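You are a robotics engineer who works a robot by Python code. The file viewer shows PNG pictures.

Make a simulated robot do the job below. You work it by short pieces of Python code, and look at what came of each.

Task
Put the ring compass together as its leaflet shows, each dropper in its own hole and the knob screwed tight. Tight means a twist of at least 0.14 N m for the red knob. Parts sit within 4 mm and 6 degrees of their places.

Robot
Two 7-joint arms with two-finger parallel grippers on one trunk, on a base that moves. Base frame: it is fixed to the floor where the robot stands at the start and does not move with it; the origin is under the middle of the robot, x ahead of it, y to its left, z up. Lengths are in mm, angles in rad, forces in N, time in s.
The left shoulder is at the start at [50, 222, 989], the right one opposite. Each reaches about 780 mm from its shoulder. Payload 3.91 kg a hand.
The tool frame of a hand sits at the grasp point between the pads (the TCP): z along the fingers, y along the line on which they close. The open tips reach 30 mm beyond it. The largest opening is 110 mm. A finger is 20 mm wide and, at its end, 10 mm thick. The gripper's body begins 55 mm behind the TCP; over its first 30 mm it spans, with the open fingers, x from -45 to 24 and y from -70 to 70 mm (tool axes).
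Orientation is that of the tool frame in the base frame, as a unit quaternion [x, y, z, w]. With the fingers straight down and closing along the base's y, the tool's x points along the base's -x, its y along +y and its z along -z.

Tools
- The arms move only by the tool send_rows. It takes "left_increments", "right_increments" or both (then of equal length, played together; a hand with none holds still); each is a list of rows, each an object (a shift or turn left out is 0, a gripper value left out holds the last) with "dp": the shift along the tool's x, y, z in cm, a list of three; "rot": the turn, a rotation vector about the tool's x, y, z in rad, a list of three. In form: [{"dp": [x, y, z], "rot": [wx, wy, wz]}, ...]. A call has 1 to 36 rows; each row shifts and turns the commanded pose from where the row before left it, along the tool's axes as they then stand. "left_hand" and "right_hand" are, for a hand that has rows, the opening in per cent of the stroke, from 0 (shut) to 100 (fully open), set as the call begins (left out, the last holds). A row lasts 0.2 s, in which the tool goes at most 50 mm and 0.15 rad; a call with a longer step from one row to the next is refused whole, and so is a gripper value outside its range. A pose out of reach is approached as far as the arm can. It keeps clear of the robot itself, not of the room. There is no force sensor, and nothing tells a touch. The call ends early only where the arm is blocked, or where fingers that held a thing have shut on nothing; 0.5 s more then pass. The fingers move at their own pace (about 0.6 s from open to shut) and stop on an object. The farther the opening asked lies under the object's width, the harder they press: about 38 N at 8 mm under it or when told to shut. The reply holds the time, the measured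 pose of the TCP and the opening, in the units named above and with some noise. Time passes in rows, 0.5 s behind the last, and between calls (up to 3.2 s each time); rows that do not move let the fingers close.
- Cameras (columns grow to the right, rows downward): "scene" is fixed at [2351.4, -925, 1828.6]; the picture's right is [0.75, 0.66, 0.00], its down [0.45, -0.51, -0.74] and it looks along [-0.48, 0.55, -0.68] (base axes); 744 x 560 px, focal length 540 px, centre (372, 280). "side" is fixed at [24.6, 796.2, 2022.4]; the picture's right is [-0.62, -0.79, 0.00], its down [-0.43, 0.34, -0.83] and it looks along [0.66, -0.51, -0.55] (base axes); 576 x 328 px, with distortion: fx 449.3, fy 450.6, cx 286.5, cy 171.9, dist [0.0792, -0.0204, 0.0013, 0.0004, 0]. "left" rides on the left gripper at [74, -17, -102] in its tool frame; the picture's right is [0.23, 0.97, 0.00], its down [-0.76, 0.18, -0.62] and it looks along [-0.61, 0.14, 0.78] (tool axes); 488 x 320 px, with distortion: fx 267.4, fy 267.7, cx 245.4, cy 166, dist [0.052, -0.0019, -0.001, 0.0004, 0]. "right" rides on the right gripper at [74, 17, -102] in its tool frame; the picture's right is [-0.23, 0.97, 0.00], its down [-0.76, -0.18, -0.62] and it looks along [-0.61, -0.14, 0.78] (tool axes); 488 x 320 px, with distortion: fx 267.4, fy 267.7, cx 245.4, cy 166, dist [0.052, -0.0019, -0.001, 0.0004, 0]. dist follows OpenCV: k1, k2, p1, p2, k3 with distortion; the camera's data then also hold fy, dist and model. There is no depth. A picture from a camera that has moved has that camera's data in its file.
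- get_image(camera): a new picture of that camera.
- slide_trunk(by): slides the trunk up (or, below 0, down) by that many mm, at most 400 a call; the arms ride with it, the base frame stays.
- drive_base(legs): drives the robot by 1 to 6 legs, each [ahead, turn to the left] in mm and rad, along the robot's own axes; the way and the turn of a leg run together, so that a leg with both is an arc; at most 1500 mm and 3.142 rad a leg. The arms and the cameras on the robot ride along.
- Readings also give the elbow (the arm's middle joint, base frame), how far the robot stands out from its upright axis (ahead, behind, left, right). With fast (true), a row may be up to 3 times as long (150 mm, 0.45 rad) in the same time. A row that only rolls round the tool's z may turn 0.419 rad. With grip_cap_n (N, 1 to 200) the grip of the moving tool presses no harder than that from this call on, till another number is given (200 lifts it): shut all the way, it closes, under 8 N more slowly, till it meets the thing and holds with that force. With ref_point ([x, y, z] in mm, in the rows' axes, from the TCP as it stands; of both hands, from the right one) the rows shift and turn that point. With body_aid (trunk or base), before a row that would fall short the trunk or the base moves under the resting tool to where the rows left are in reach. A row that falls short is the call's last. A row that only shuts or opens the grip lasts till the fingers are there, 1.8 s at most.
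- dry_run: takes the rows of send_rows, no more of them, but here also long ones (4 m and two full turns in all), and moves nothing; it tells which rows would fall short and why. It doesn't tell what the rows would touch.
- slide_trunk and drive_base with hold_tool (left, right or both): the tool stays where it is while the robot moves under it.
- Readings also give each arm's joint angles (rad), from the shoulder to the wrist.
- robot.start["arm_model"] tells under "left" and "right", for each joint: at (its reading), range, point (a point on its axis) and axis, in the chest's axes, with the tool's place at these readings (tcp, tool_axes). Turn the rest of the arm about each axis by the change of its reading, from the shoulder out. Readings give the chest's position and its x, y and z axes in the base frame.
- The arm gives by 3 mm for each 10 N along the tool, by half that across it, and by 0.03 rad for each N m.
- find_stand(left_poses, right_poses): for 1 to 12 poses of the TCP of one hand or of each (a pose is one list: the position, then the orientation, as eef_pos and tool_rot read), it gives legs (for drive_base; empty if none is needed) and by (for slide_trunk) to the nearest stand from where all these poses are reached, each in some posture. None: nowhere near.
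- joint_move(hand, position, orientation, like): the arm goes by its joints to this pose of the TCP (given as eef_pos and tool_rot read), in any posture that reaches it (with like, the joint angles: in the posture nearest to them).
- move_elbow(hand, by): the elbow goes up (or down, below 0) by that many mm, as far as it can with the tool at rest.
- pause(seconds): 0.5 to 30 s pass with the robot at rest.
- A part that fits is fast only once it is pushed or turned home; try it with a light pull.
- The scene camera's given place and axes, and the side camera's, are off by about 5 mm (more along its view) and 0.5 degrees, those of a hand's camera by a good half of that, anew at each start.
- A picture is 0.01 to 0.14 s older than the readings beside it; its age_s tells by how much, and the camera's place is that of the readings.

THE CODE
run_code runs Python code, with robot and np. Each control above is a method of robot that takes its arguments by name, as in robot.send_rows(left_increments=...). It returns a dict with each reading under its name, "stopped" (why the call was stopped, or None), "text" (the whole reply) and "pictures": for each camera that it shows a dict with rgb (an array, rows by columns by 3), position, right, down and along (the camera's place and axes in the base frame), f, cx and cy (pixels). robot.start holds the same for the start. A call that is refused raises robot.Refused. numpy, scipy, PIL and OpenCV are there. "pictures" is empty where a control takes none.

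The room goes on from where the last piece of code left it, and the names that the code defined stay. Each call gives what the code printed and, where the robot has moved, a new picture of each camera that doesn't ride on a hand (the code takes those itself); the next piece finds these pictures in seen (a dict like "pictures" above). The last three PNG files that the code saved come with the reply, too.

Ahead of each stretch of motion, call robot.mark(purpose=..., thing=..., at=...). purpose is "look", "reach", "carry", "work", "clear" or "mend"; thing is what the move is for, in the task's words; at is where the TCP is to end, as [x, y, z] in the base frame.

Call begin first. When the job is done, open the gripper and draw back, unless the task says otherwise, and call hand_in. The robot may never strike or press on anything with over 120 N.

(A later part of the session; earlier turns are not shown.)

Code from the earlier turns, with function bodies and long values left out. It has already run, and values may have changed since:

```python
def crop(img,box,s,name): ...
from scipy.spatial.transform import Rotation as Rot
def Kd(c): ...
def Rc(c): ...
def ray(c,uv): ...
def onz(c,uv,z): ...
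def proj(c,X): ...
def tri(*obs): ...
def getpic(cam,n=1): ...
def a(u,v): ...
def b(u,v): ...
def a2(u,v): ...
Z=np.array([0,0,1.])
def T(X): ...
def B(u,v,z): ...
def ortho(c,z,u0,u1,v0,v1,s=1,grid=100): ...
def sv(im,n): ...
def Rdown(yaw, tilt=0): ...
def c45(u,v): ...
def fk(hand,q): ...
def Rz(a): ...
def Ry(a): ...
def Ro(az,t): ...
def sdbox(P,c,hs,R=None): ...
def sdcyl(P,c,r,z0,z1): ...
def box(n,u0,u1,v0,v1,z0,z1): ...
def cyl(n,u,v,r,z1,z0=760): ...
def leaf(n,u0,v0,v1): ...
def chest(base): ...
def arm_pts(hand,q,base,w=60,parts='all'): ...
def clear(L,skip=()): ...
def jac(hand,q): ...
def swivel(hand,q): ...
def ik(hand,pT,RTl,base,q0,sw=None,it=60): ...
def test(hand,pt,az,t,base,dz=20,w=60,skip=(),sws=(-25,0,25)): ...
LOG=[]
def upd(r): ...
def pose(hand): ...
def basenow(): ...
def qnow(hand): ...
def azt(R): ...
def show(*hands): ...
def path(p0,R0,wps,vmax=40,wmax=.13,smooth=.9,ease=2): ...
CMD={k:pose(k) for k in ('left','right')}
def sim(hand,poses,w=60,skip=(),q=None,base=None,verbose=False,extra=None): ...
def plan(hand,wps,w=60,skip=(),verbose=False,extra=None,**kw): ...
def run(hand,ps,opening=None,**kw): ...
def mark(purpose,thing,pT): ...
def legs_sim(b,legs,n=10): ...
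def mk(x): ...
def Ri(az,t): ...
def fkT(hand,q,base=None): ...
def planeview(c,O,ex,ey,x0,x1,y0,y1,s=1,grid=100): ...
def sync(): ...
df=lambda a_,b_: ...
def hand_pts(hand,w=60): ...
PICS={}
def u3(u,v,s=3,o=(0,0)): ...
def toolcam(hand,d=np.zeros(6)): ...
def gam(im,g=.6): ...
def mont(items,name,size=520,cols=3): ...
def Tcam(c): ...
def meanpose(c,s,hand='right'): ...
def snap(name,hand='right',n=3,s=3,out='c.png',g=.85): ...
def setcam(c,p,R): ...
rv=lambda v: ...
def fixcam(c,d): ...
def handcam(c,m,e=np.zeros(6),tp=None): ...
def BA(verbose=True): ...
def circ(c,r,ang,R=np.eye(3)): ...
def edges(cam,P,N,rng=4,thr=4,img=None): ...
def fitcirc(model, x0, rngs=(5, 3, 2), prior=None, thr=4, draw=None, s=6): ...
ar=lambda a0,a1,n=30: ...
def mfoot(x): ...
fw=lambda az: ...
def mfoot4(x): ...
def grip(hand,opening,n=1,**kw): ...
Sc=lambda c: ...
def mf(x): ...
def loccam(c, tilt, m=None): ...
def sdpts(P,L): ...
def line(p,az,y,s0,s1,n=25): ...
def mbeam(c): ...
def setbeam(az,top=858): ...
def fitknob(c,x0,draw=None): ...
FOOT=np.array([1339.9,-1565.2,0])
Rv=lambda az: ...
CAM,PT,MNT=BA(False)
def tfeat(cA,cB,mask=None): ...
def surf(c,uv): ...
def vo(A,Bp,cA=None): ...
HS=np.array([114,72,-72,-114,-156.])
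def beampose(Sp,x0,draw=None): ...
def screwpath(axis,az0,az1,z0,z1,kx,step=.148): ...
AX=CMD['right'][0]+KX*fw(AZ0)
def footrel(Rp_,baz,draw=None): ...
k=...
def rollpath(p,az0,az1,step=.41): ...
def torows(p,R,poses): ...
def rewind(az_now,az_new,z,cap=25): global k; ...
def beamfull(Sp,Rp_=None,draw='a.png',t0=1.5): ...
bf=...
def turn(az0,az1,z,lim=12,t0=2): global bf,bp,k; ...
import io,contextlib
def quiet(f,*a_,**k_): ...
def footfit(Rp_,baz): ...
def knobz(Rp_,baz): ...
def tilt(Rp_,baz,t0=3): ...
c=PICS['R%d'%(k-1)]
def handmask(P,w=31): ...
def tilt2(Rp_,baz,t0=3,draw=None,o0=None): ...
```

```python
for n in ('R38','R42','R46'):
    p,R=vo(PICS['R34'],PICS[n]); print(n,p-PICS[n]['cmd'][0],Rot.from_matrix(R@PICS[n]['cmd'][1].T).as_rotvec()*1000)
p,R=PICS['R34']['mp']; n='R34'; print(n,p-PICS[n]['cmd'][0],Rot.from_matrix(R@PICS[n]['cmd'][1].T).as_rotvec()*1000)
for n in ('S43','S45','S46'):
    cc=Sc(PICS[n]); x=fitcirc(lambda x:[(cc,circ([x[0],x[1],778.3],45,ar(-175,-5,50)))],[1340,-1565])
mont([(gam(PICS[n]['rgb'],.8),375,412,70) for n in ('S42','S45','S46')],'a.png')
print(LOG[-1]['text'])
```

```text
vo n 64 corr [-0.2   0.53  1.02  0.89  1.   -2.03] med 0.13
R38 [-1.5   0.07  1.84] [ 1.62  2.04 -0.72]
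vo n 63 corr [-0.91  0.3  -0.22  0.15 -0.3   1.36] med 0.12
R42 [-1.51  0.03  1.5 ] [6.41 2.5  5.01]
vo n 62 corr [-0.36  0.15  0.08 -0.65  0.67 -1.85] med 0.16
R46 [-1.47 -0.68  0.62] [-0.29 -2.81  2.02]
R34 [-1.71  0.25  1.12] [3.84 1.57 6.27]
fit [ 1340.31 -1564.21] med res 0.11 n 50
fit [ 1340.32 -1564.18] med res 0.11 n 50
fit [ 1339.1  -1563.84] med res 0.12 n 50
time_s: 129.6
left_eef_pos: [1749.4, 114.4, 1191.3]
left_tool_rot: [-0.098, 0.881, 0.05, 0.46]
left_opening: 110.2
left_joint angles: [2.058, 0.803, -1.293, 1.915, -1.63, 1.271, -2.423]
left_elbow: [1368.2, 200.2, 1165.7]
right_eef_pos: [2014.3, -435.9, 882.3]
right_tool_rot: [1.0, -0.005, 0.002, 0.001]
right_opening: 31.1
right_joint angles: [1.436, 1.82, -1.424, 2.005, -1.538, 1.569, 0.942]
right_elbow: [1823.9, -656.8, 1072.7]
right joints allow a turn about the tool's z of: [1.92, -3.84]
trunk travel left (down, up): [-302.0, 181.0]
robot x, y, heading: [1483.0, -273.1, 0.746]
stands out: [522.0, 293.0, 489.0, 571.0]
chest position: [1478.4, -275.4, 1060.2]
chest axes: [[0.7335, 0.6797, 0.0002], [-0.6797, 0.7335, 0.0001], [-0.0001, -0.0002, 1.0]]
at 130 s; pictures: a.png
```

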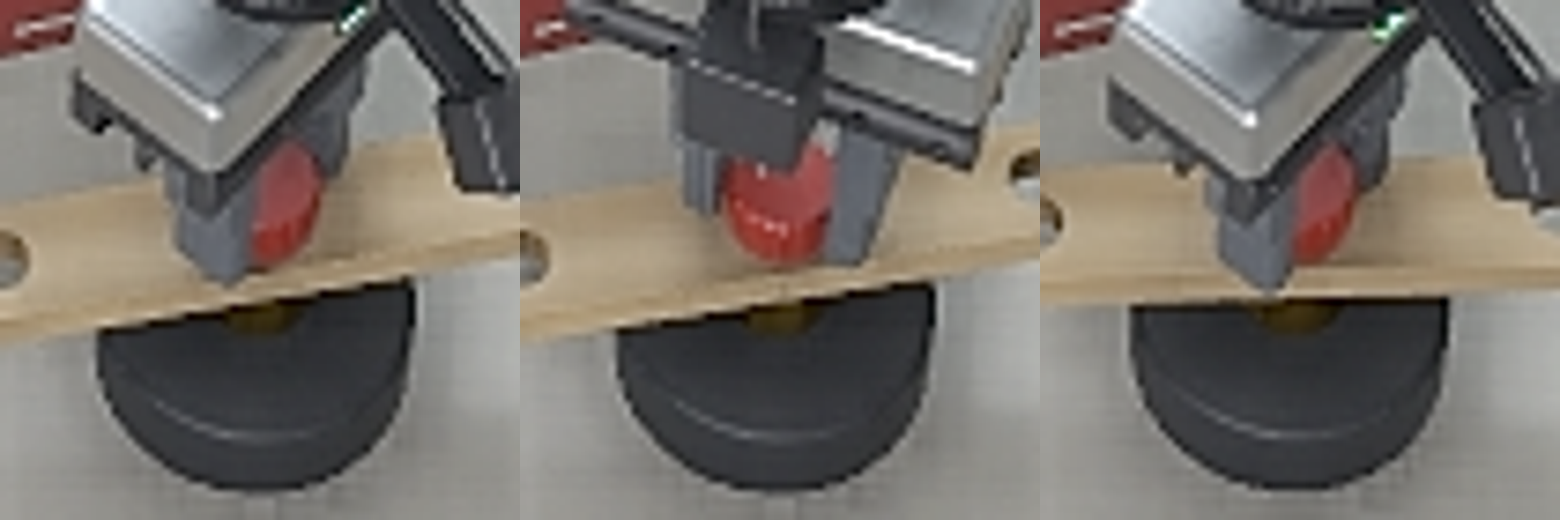

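```python
AX[:2]+=[-1.0,.4]; pA=np.r_[AX[:2],885.8]; mark('work','red knob',pA)
run('right',[(np.r_[CMD['right'][0][:2],883.5],Rv(-38))]*2+[(pA,Rv(-38))],opening=42)
c=snap('R%d'%k,s=2); Sk=getpic('scene',3); PICS['S%d'%k]=Sk; k+=1
footrel(c,4.2); print(knobz(c,4.2)); x=tilt2(c,4.2,2.8,'a.png'); fitknob(loccam(c,0),[-1.5,0,-18.5])
cc=Sc(Sk); x=fitcirc(lambda x:[(cc,circ([x[0],x[1],778.3],45,ar(-175,-5,50)))],[1340,-1565])
```

```text
ran 3 stopped None dev [-1.72  1.67 -2.1 ] [-0.5 -2.9  3.9] mrad
right [ 1338.18 -1562.83   883.7 ] (np.float64(-37.78), np.float64(0.23), np.float64(-0.11)) open 41.8 q [ 1.44  1.82 -1.42  2.01 -1.53  1.58  0.95] sw 1 clear (3.9, 'beam', 72)
base [1011.162, -1113.082, 0.097, 1060.2] t 130.7 stopped None
R47 mean pose - cmd [-1.18  0.46 -2.22] [-0.23 -3.56  3.5 ]
fit [ 1337.86 -1563.16   805.13] med res 0.07 n 58
  tcp-foot [ 0.86 -0.88 78.45]
60.34
fit [ 1337.32 -1563.85   847.37     4.9      1.83    -1.79] med res 0.18 n 222
fit [ -1.64  -0.18 -18.3 ] med res 0.12 n 61
fit [ 1339.1  -1563.83] med res 0.11 n 50
at 131 s; pictures: scene, side, c.png, a.png
```

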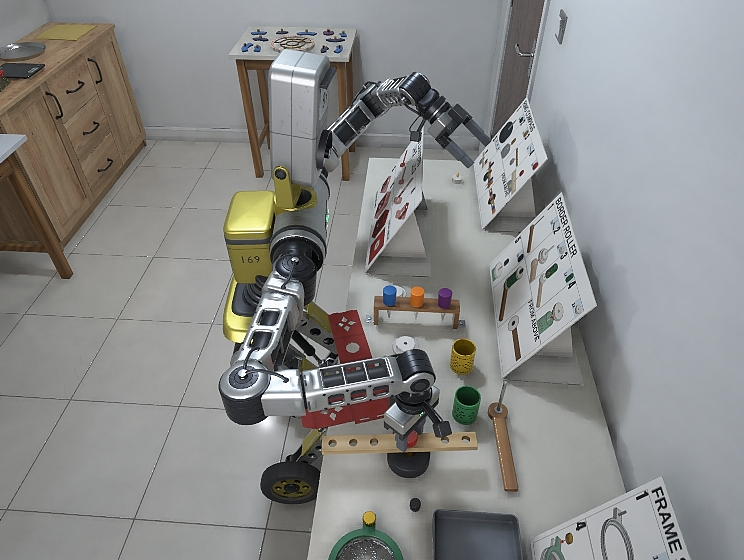

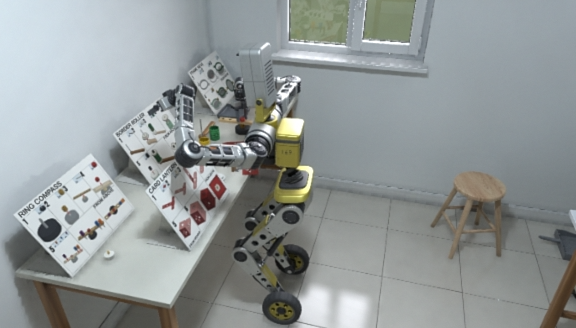

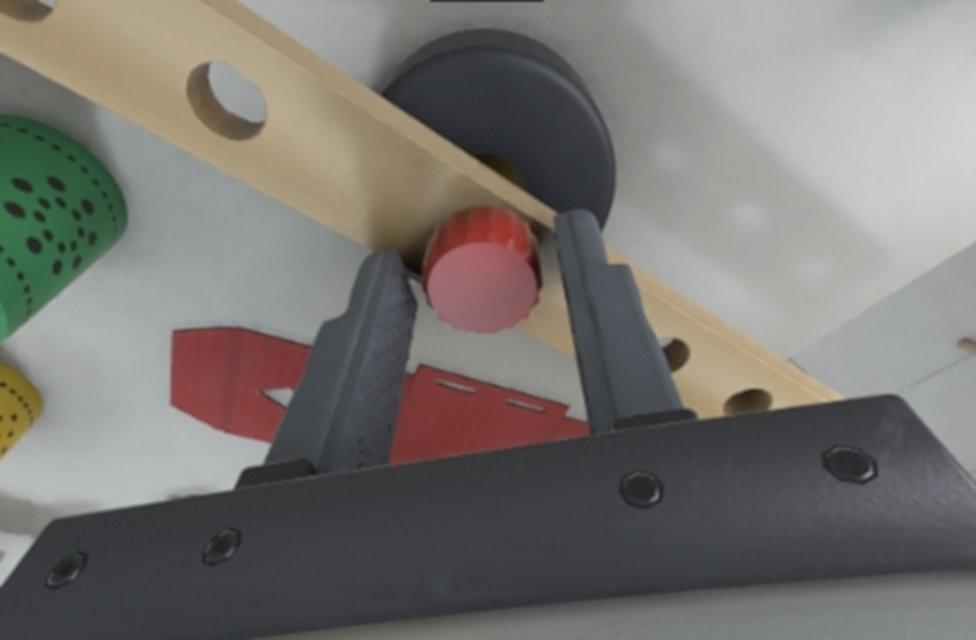

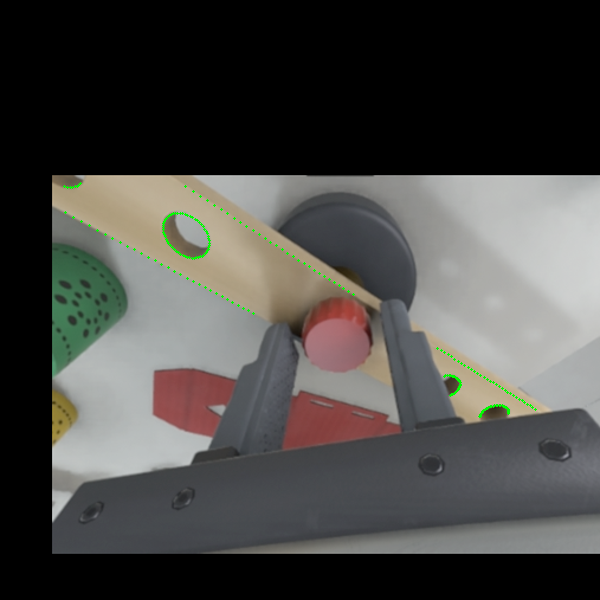

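```python
def look(baz,t0):
    global k,bf
    c=snap('R%d'%k,s=2); Sk=getpic('scene',3); PICS['S%d'%k]=Sk; k+=1
    bf=beamfull(Sk,None,draw=None,t0=t0); footrel(c,bf[3]); print('knobz',knobz(c,bf[3])); x=tilt2(c,bf[3],t0,'a.png'); fitknob(loccam(c,0),[-1.6,0,-18.3])
    cc=Sc(Sk); x=fitcirc(lambda x:[(cc,circ([x[0],x[1],778.3],45,ar(-175,-5,50)))],[1339.5,-1564]); return c
grip('right',0,grip_cap_n=40); c0=snap('R%d'%k,out=None); k+=1
pA=np.r_[AX[:2],882]
r=run('right',[(pA,Rv(-38))]+rollpath(pA,-38,-78,.12)); c=look(5,1.5)
mont([(gam(c0['rgb'],.6),190,75,105),(gam(c['rgb'],.6),190,75,105)],'b.png',520,2)
```

```text
right [ 1338.84 -1562.95   883.9 ] (np.float64(-37.89), np.float64(0.23), np.float64(-0.23)) open 30.5 q [ 1.44  1.82 -1.42  2.01 -1.54  1.58  0.95] sw 1 clear (3.9, 'beam', 71)
base [1011.162, -1113.082, 0.097, 1060.2] t 131.2 stopped None
R48 mean pose - cmd [-1.01  0.16 -2.04] [-1.7  -2.51  1.92]
ran 8 stopped None dev [0.54 1.33 0.1 ] [ 0.8 -0.3 35. ] mrad
right [ 1340.44 -1563.16   882.1 ] (np.float64(-75.99), np.float64(0.15), np.float64(-0.07)) open 30.5 q [ 1.47  1.82 -1.45  2.   -1.54  1.58  1.62] sw 0 clear (1.9, 'beam', 71)
base [1011.27, -1111.783, 0.097, 1060.0] t 133.1 stopped None
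R49 mean pose - cmd [0.33 0.87 1.35] [ 0.93 -0.24 34.05]
fit [ 1338.88 -1564.38   849.44   -22.46     2.18] med res 0.14 n 152
fit [ 1340.43 -1561.44   805.9 ] med res 0.09 n 54
  tcp-foot [-0.2  -2.19 77.45]
knobz 59.9
fit [ 1339.69 -1561.36   847.62   -21.95     1.66    -1.43] med res 0.16 n 353
fit [ -2.53   0.08 -17.61] med res 0.16 n 61
fit [ 1339.57 -1562.31] med res 0.12 n 50
at 133 s; pictures: scene, side, c.png, a.png, b.png
```

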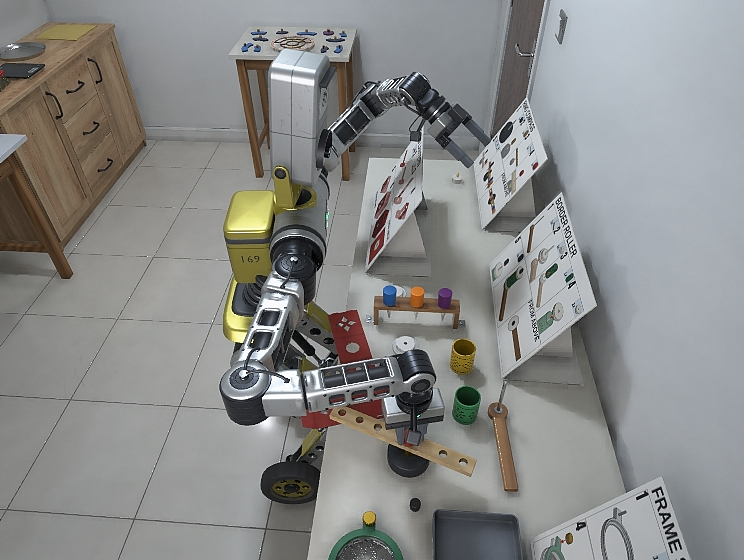

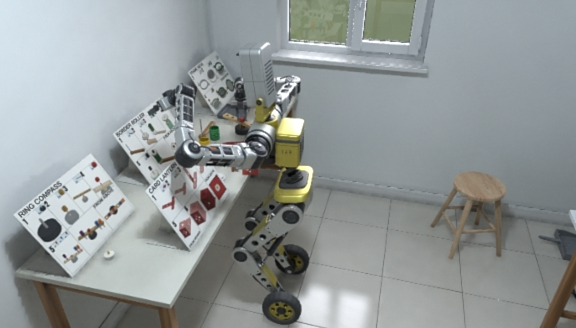

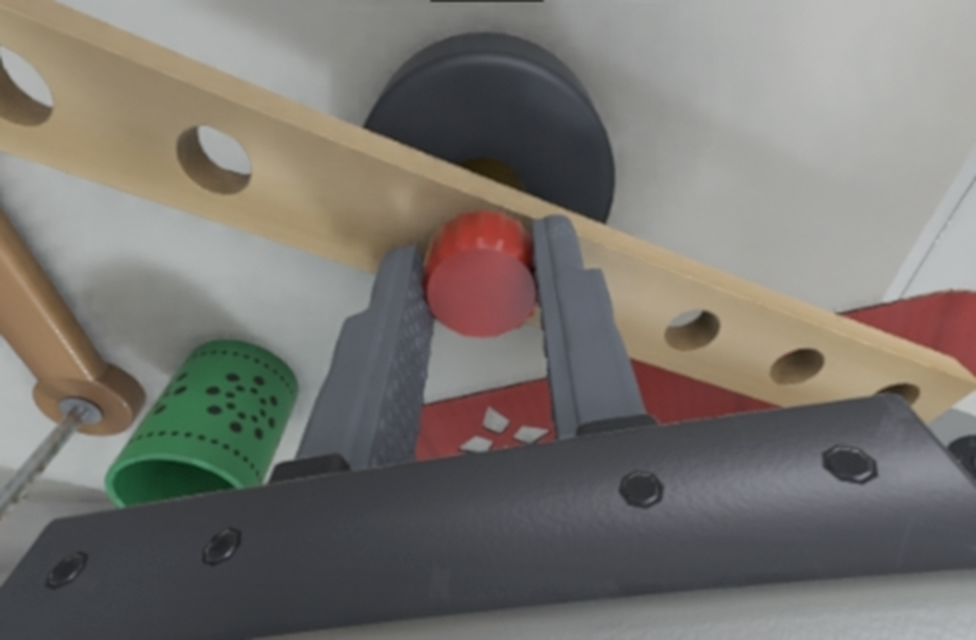

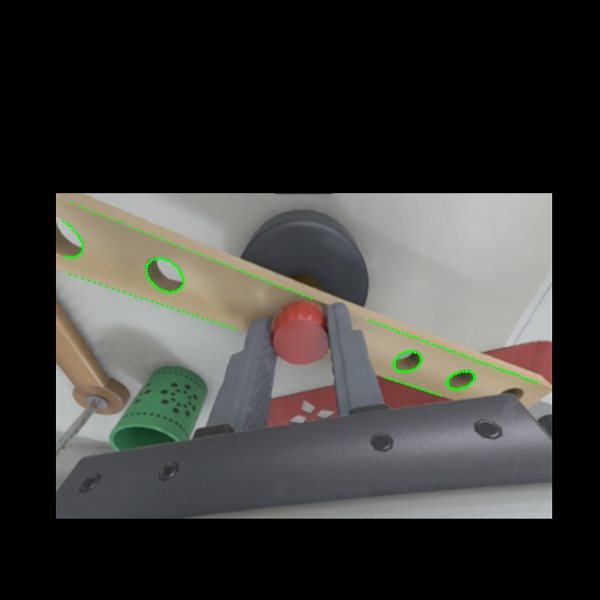

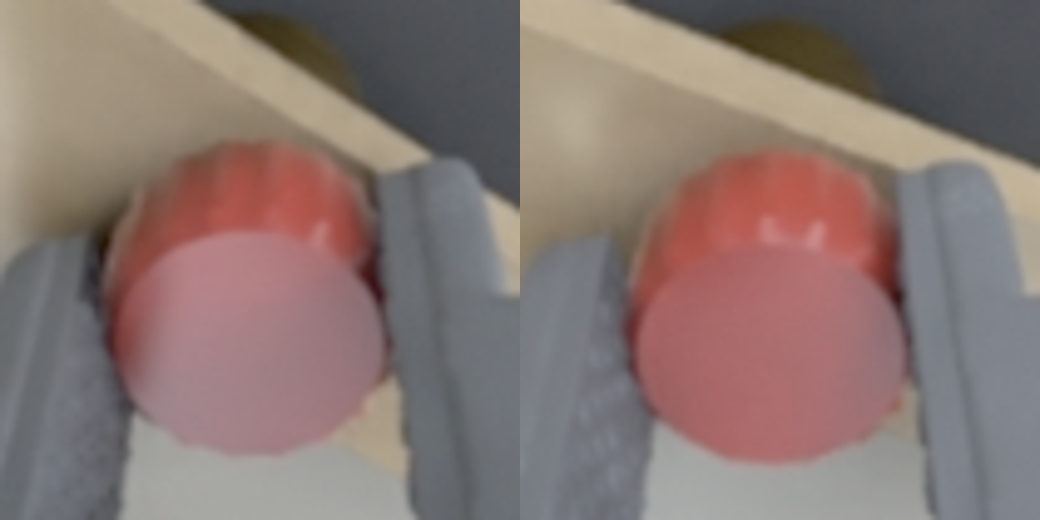

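```python
pU=np.r_[AX[:2],892]; mark('work','red knob',pU)
run('right',[(np.r_[AX[:2],885],Rv(-77)),(np.r_[AX[:2],889],Rv(-76)),(pU,Rv(-76))])
c=snap('R%d'%k,out='b.png',s=2); k+=1
cc=handcam(c,MNT); p=c['mp'][0]; x=fitcirc(lambda x:[(cc,circ(x[:3]-27.4*Z,45,ar(-135,-50))),(cc,circ(x[:3],45,ar(-185,-150,15)))],[p[0],p[1]+2,p[2]-77.5]); print('tcp-foot while lifted',p-x)
assert x[2]>810
pD=np.r_[AX[:2],884]; mark('carry','ring compass',pD)
run('right',rollpath(pU,-76,-41,.11)+[(np.r_[AX[:2],888],Rv(-41)),(np.r_[AX[:2],885.5],Rv(-41)),(pD,Rv(-41))])
mark('clear','red knob',pD+Z*60); grip('right',56)
c=look(13,1.5)
```

```text
ran 3 stopped None dev [-0.55  0.4  -8.3 ] [1.9 5.1 4.5] mrad
right [ 1339.35 -1564.09   883.7 ] (np.float64(-75.74), np.float64(0.01), np.float64(-0.36)) open 30.5 q [ 1.47  1.82 -1.44  2.01 -1.54  1.59  1.61] sw 0 clear (5.0, 'beam', 71)
base [1011.074, -1114.522, 0.097, 1061.0] t 134.1 stopped None
R50 mean pose - cmd [-0.83 -0.75 -7.66] [1.73 5.44 5.34]
fit [ 1338.55 -1562.79   805.8 ] med res 0.07 n 45
tcp-foot while lifted [ 0.52 -2.45 78.54]
Traceback (most recent call last):
  File "code70", line 6, in <module>
    assert x[2]>810
           ^^^^^^^^
AssertionError
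at 134 s; pictures: scene, side, b.png
```

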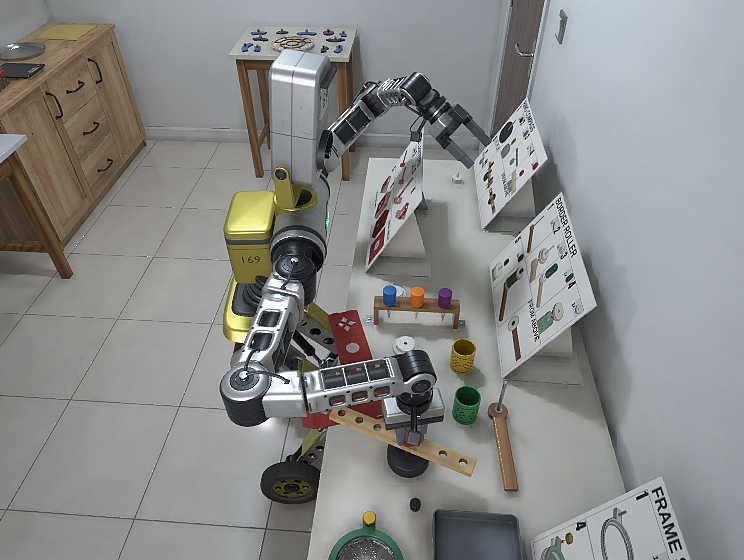

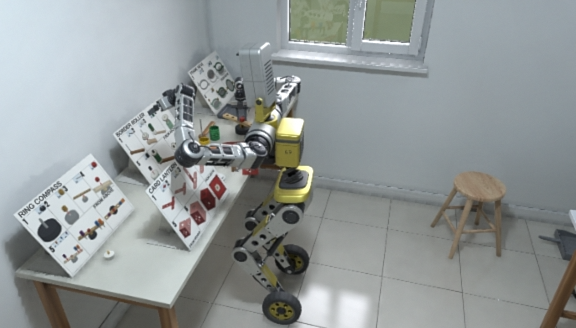

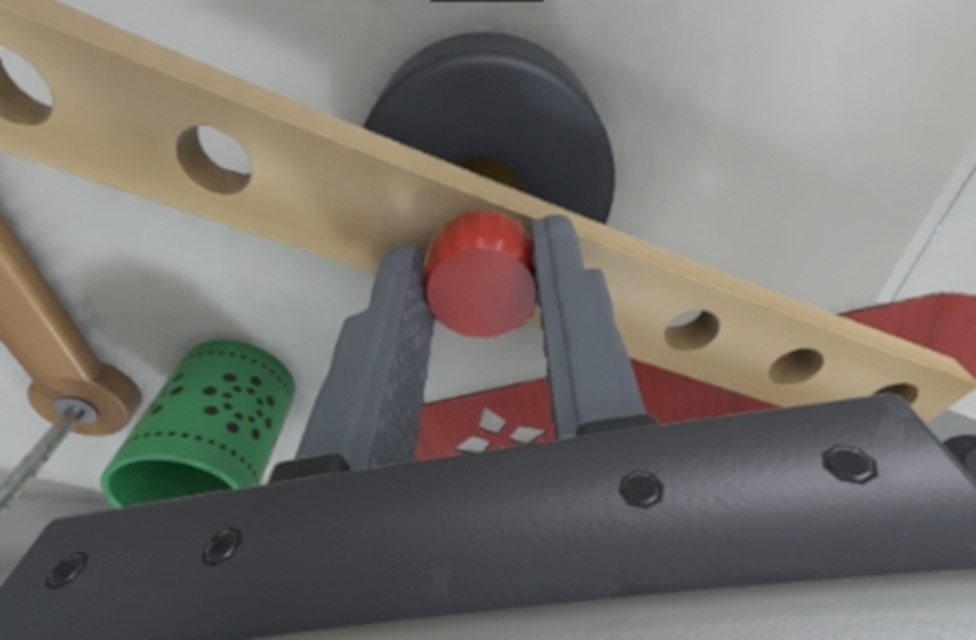

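```python
pU=np.r_[AX[:2],899]; pD=np.r_[AX[:2],884.5]; mark('carry','ring compass',pD)
run('right',[(np.r_[AX[:2],896],Rv(-76)),(pU,Rv(-76))])
c=snap('R%d'%k,out='b.png',s=2); k+=1
cc=handcam(c,MNT); p=c['mp'][0]; x=fitcirc(lambda x:[(cc,circ(x[:3]-27.4*Z,45,ar(-135,-50))),(cc,circ(x[:3],45,ar(-185,-150,15)))],[p[0],p[1]+2,p[2]-78]); print('tcp-foot while lifted',p-x)
assert x[2]>809
run('right',rollpath(pU,-76,-41,.1)+[(np.r_[AX[:2],z],Rv(-41)) for z in (895,891.5,888,884.5)])
mark('clear','red knob',pD+Z*60); grip('right',56)
c=look(13,1.5)
```

```text
ran 2 stopped None dev [ 0.73 -0.07 -2.  ] [1.3 2.4 9. ] mrad
right [ 1340.63 -1564.56   897.  ] (np.float64(-75.49), np.float64(0.08), np.float64(-0.22)) open 30.5 q [ 1.48  1.82 -1.4   2.   -1.52  1.63  1.61] sw -1 clear (17.4, 'stud', 71)
base [1010.975, -1114.321, 0.097, 1061.3] t 134.9 stopped None
R51 mean pose - cmd [-0.36  0.16 -1.36] [1.88 1.41 8.22]
fit [ 1339.42 -1561.86   819.25] med res 0.06 n 45
tcp-foot while lifted [ 0.12 -2.47 78.39]
ran 11 stopped None dev [-0.67 -0.26 -2.  ] [1.9 0.3 2.2] mrad
right [ 1339.23 -1564.75   882.5 ] (np.float64(-40.87), np.float64(0.0), np.float64(-0.11)) open 30.5 q [ 1.42  1.82 -1.41  2.01 -1.53  1.57  1.  ] sw 1 clear (4.3, 'beam', 71)
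base [1011.264, -1112.783, 0.097, 1061.9] t 137.4 stopped None
right [ 1339.35 -1565.09   884.1 ] (np.float64(-40.75), np.float64(0.23), np.float64(0.01)) open 56.3 q [ 1.42  1.82 -1.41  2.   -1.53  1.57  1.  ] sw 1 clear (3.7, 'beam', 83)
base [1010.987, -1112.321, 0.097, 1062.0] t 137.9 stopped None
R52 mean pose - cmd [-0.51 -0.97 -0.71] [ 1.23 -2.75  3.09]
fit [ 1338.79 -1565.91   849.34    13.31     0.88] med res 0.15 n 141
fit [ 1338.84 -1563.71   811.93] med res 0.32 n 53
  tcp-foot [ 0.55 -1.75 71.86]
knobz 56.16
fit [ 1340.56 -1563.81   853.16    14.42     0.27     1.24] med res 0.31 n 172
fit [ -2.35  -0.29 -16.33] med res 0.07 n 61
fit [ 1338.99 -1563.62] med res 0.1 n 50
at 138 s; pictures: scene, side, b.png, c.png, a.png
```

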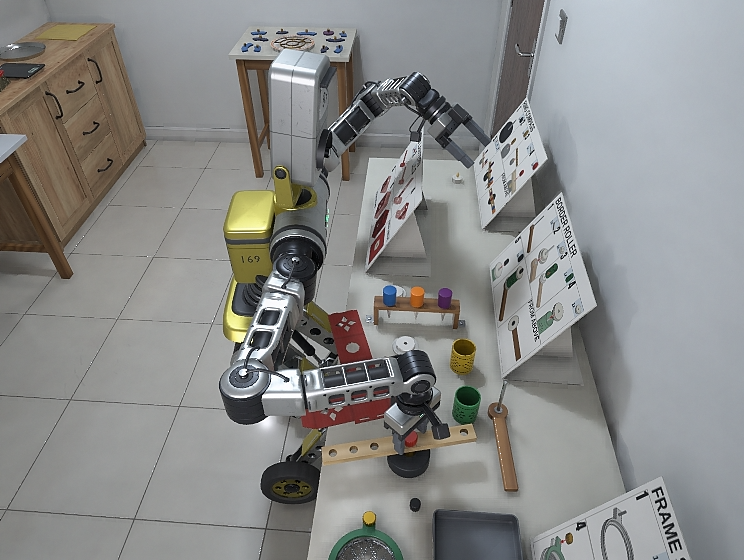

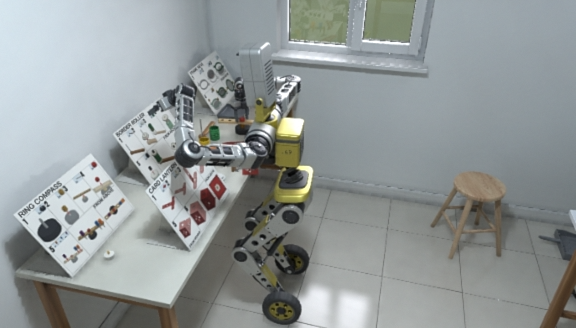

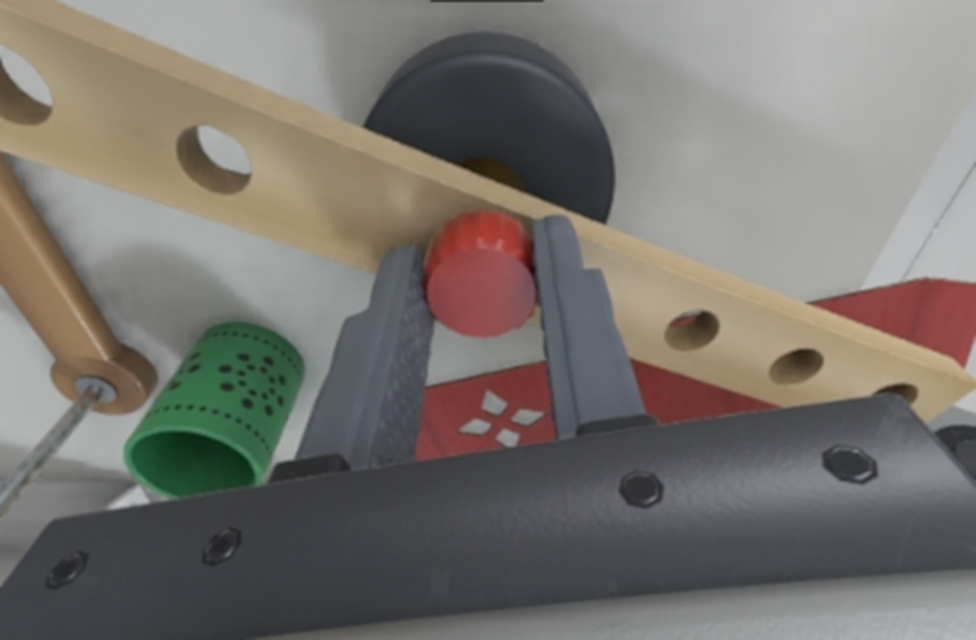

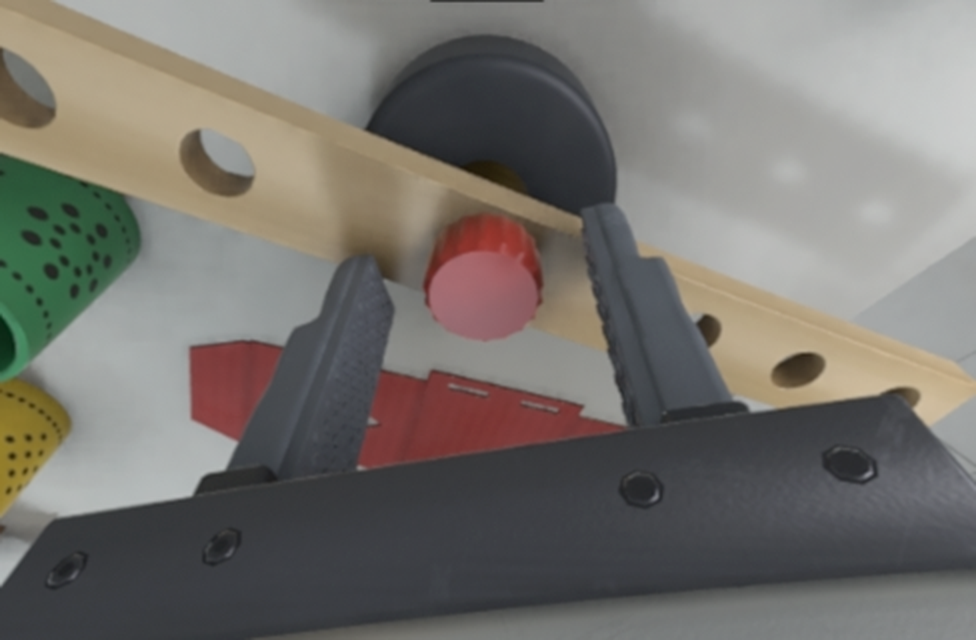

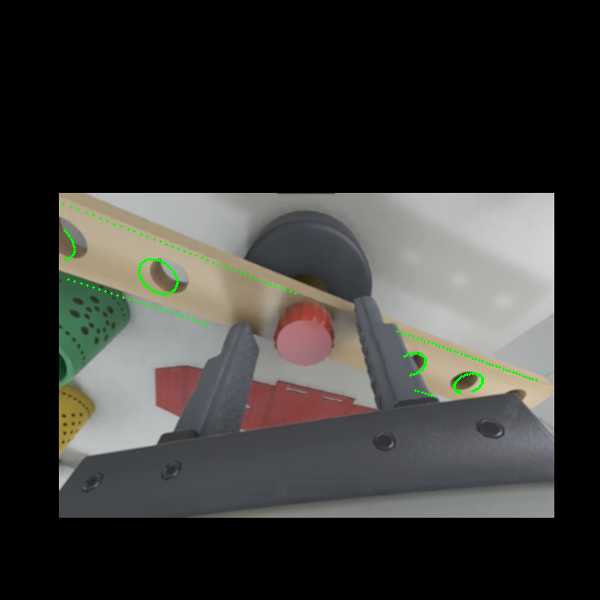

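```python
xb=tilt2(c,13,1.6,'a.png',o0=[1338,-1565,848])
cc=handcam(c,MNT); print(fitcirc(lambda x:[(cc,circ(x[:3]-27.4*Z,45,ar(-100,-15))),(cc,circ(x[:3],45,ar(-135,-115,10)))],[1338,-1563,806]))
FOOT=np.array([1338.9,-1565.0,0]); BAZ=13.0; cyl('foot',*FOOT[:2],45,809); cyl('stud',*FOOT[:2],16,867); setbeam(BAZ,852)
DR={'blue':np.array([1279.8,-1168.5,0]),'orange':np.array([1350,-1168,0]),'purple':np.array([1420,-1168,0])}
p0=CMD['right'][0]
ps=plan('right',[(p0+Z*45,Rv(-40),24),([1350,-1400,950],Rv(-20)),(DR['orange']+Z*952+[0,-15,0],Rv(0)),(DR['orange']+Z*932,Rv(0),20)],w=56,verbose=True)
```

```text
fit [ 1336.81 -1563.96   848.44    13.18     1.59     0.1 ] med res 0.12 n 306
fit [ 1337.24 -1563.32   806.3 ] med res 0.11 n 40
[ 1337.24 -1563.32   806.3 ]
0 [ 1340. -1564.   892.] [-41.   0.  -0.] [ 1.43  1.82 -1.39  2.   -1.52  1.6   1.  ] 0 0.0 (10.0, 'beam', 72)
1 [ 1340. -1562.   907.] [-40.   0.  -0.] [ 1.45  1.81 -1.35  2.01 -1.51  1.65  1.  ] -2 0.0 (15.2, 'stud', 84)
2 [ 1341. -1549.   924.] [-38.   0.  -0.] [ 1.47  1.79 -1.31  2.03 -1.48  1.71  1.02] -4 0.0 (27.1, 'stud', 84)
3 [ 1343. -1521.   934.] [-35.   0.  -0.] [ 1.49  1.74 -1.28  2.09 -1.45  1.75  1.06] -6 0.0 (36.9, 'stud', 84)
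4 [ 1345. -1484.   939.] [-30.   0.  -0.] [ 1.5   1.67 -1.25  2.16 -1.43  1.78  1.13] -7 0.0 (53.8, 'stud', 84)
5 [ 1347. -1445.   944.] [-26.   0.  -0.] [ 1.51  1.57 -1.24  2.21 -1.4   1.8   1.2 ] -8 0.0 (83.8, 'stud', 84)
6 [ 1349. -1406.   948.] [-21.   0.  -0.] [ 1.53  1.45 -1.22  2.25 -1.38  1.81  1.29] -8 0.0 (107.6, 'green', 72)
7 [ 1350. -1367.   950.] [-17.   0.  -0.] [ 1.54  1.32 -1.22  2.28 -1.37  1.82  1.37] -9 0.0 (98.5, 'yellow', 72)
8 [ 1350. -1328.   951.] [-13.  -0.  -0.] [ 1.55  1.18 -1.23  2.29 -1.36  1.82  1.46] -9 0.0 (97.1, 'yellow', 72)
9 [ 1350. -1289.   951.] [-10.  -0.  -0.] [ 1.56  1.03 -1.24  2.28 -1.36  1.82  1.54] -9 0.0 (71.5, 'orange', 71)
10 [ 1350. -1251.   951.] [-6. -0. -0.] [ 1.57  0.88 -1.26  2.24 -1.37  1.82  1.59] -8 0.0 (39.9, 'orange', 71)
11 [ 1350. -1214.   950.] [-3. -0. -0.] [ 1.58  0.74 -1.28  2.2  -1.39  1.81  1.63] -8 0.0 (26.8, 'orange', 72)
12 [ 1350. -1186.   944.] [-1. -0. -0.] [ 1.57  0.64 -1.31  2.16 -1.42  1.79  1.64] -8 0.0 (20.6, 'orange', 72)
13 [ 1350. -1174.   936.] [-0. -0. -0.] [ 1.56  0.6  -1.33  2.14 -1.44  1.78  1.65] -7 0.0 (16.2, 'orange', 72)
14 [ 1350. -1168.   932.] [ 0. -0. -0.] [ 1.56  0.58 -1.34  2.13 -1.46  1.77  1.66] -7 0.1 (15.2, 'orange', 84)
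sim right 15 rows worst (10.0, 'beam', 72, 0) err 0.1 q end [ 1.56  0.58 -1.34  2.13 -1.46  1.77  1.66] sw -7
dry: every row is in reach
at 138 s; pictures: scene, side, a.png
```

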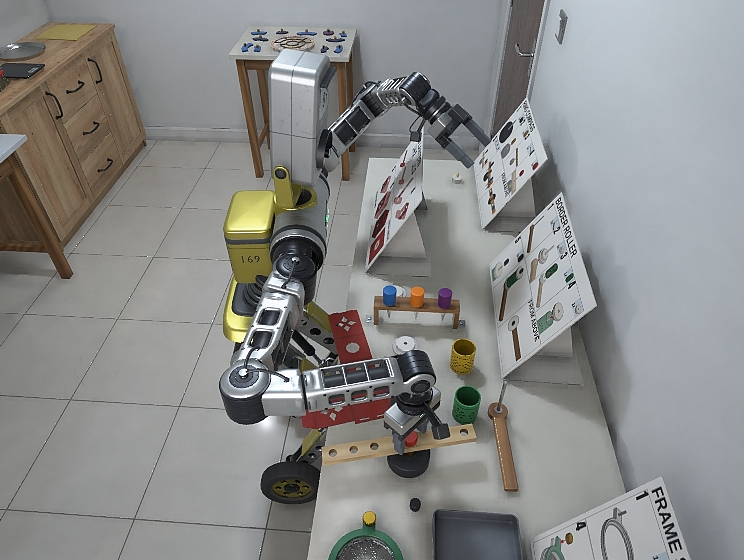

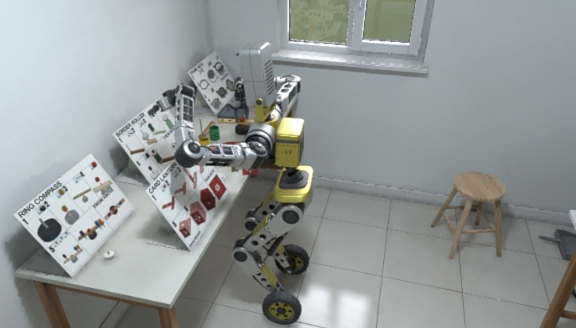

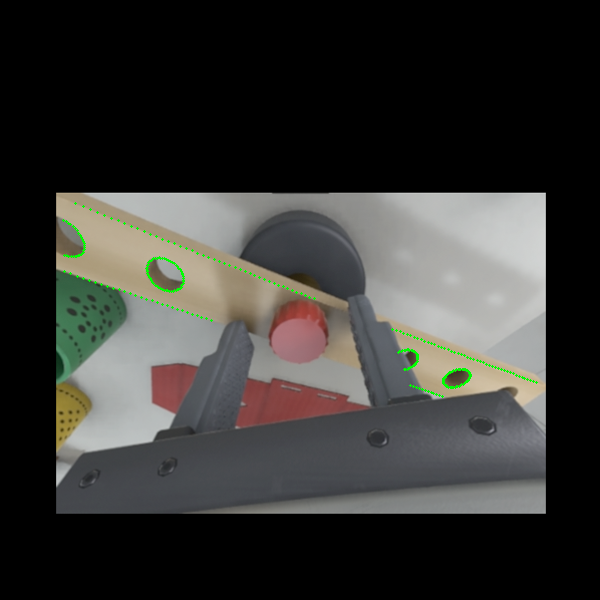

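```python
ps=path(*CMD['right'],[(p0+Z*45,Rv(-40),24),([1350,-1400,950],Rv(-20)),(DR['orange']+Z*952+[0,-15,0],Rv(0)),(DR['orange']+Z*926,Rv(0),20)])
mark('reach','orange dropper',DR['orange']+Z*884); r=run('right',ps); c=snap('Ror'); Sk=getpic('scene',4); PICS['Sfree']=Sk
bf=beamfull(Sk,None,draw=None,t0=1.6)
def fitbulb(c,x0,draw=None,r=16): return fitcirc(lambda x:[(c,circ(x[:3],x[3],ar(105,275,40))),(c,circ(x[:3],x[4],ar(-50,60,30)))],[*x0,17,16],rngs=(5,3,2),thr=2,draw=draw,prior=lambda x:[(x[2]-x0[2])*10,(x[3]-x[4]-.7)*3])
cc=handcam(c,MNT); xo=fitbulb(cc,DR['orange']+Z*890,'a.png'); print(c['mp'][0])
```

```text
ran 15 stopped None dev [-1.3   1.08 -0.2 ] [-1.6 -3.5  4.3] mrad
right [ 1348.7  -1166.92   925.8 ] (np.float64(0.25), np.float64(0.14), np.float64(-0.29)) open 56.3 q [ 1.56  0.58 -1.36  2.14 -1.47  1.75  1.66] sw -6 clear (11.2, 'orange', 84)
base [1010.761, -1113.28, 0.097, 1060.5] t 141.3 stopped None
Ror mean pose - cmd [-2.42  1.    0.09] [-0.81 -3.01  3.63]
fit [ 1338.74 -1565.83   849.32    13.48     0.63] med res 0.13 n 152
fit [ 1348.57 -1165.91   890.      17.      17.64] med res 0.18 n 72
[ 1347.58 -1167.     926.09]
at 141 s; pictures: scene, side, c.png, a.png
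```

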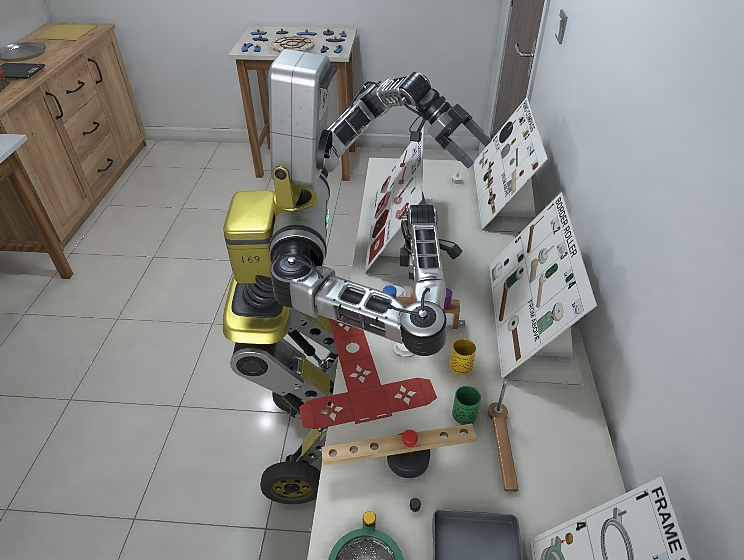

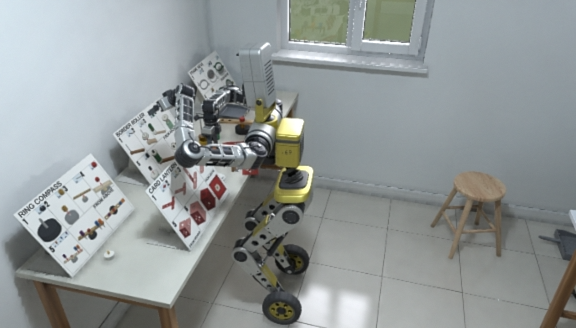

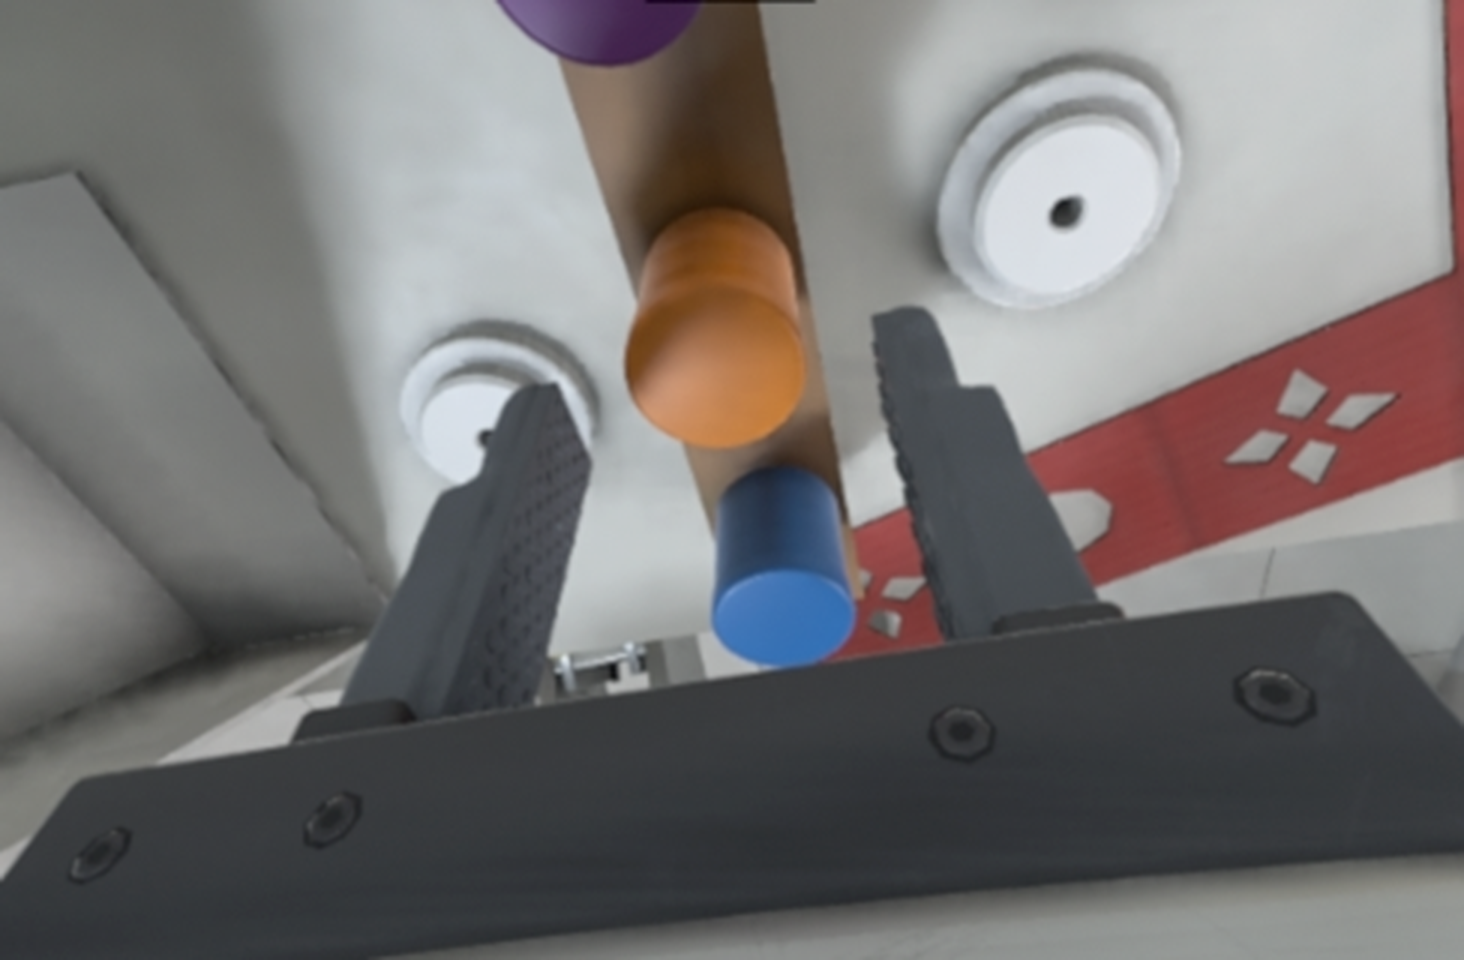

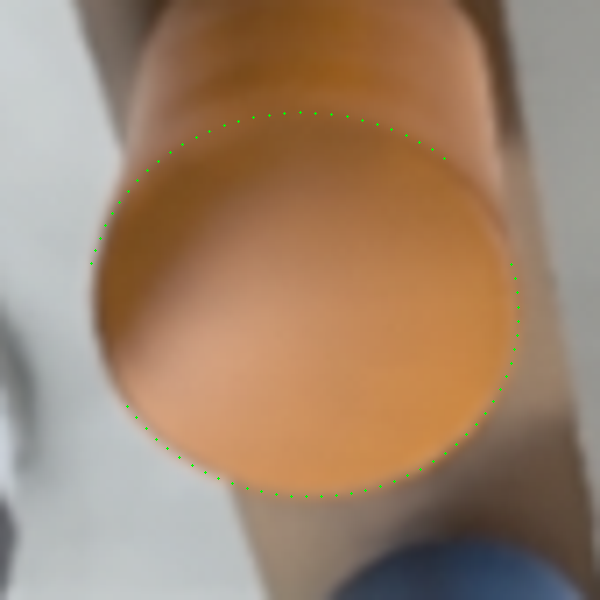

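```python
print(fitcirc(lambda x:[(cc,circ([xo[0],xo[1]+x[1],x[0]],17,ar(-70,50,30)))],[846,0]))
xbl=fitbulb(cc,DR['blue']+Z*890)
gO=CMD['right'][0]+[1.8,1.0,0]; gO[2]=885
r=run('right',path(*CMD['right'],[(gO,Rv(0),16)])); assert r['stopped'] is None
grip('right',0,grip_cap_n=10); c1=snap('Ror1',out='b.png',s=2)
mark('carry','orange dropper',FOOT-156*fw(BAZ)+Z*884)
r=run('right',path(*CMD['right'],[(gO+Z*25,Rv(0),14),(gO+Z*85,Rv(0),28)],smooth=.5)); c2=snap('Ror2'); Sk=getpic('scene',3)
```

```text
fit [849.09   0.11] med res 0.06 n 30
[849.09   0.11]
fit [ 1279.33 -1166.     890.      17.28    16.68] med res 0.14 n 72
ran 5 stopped None dev [-3.51 -0.62 -1.3 ] [-1.6 -3.5  4.3] mrad
right [ 1348.29 -1167.62   883.7 ] (np.float64(0.25), np.float64(0.14), np.float64(-0.29)) open 56.3 q [ 1.5   0.59 -1.44  2.16 -1.58  1.68  1.65] sw -6 clear (8.8, 'orange', 88)
base [1010.701, -1113.36, 0.097, 1060.4] t 142.5 stopped None
right [ 1348.27 -1167.48   883.7 ] (np.float64(0.25), np.float64(0.14), np.float64(-0.29)) open 34.4 q [ 1.5   0.59 -1.44  2.16 -1.58  1.68  1.65] sw -6 clear (-2.1, 'orange', 88)
base [1010.701, -1113.36, 0.097, 1060.4] t 144.5 stopped None
Ror1 mean pose - cmd [-3.93 -0.31 -0.56] [-0.97 -3.09  4.08]
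ran 6 stopped None dev [-3.57 -0.2  -0.1 ] [ 0.3 -4.1  4.3] mrad
right [ 1348.23 -1167.2    969.9 ] (np.float64(0.25), np.float64(0.18), np.float64(-0.18)) open 34.4 q [ 1.72  0.58 -1.37  2.09 -1.32  1.75  1.65] sw -2 clear (46.7, 'orange', 84)
base [1010.127, -1112.296, 0.097, 1059.3] t 146.2 stopped None
Ror2 mean pose - cmd [-3.6  -0.4   0.73] [ 0.92 -3.65  4.59]
at 146 s; pictures: scene, side, b.png, c.png
```

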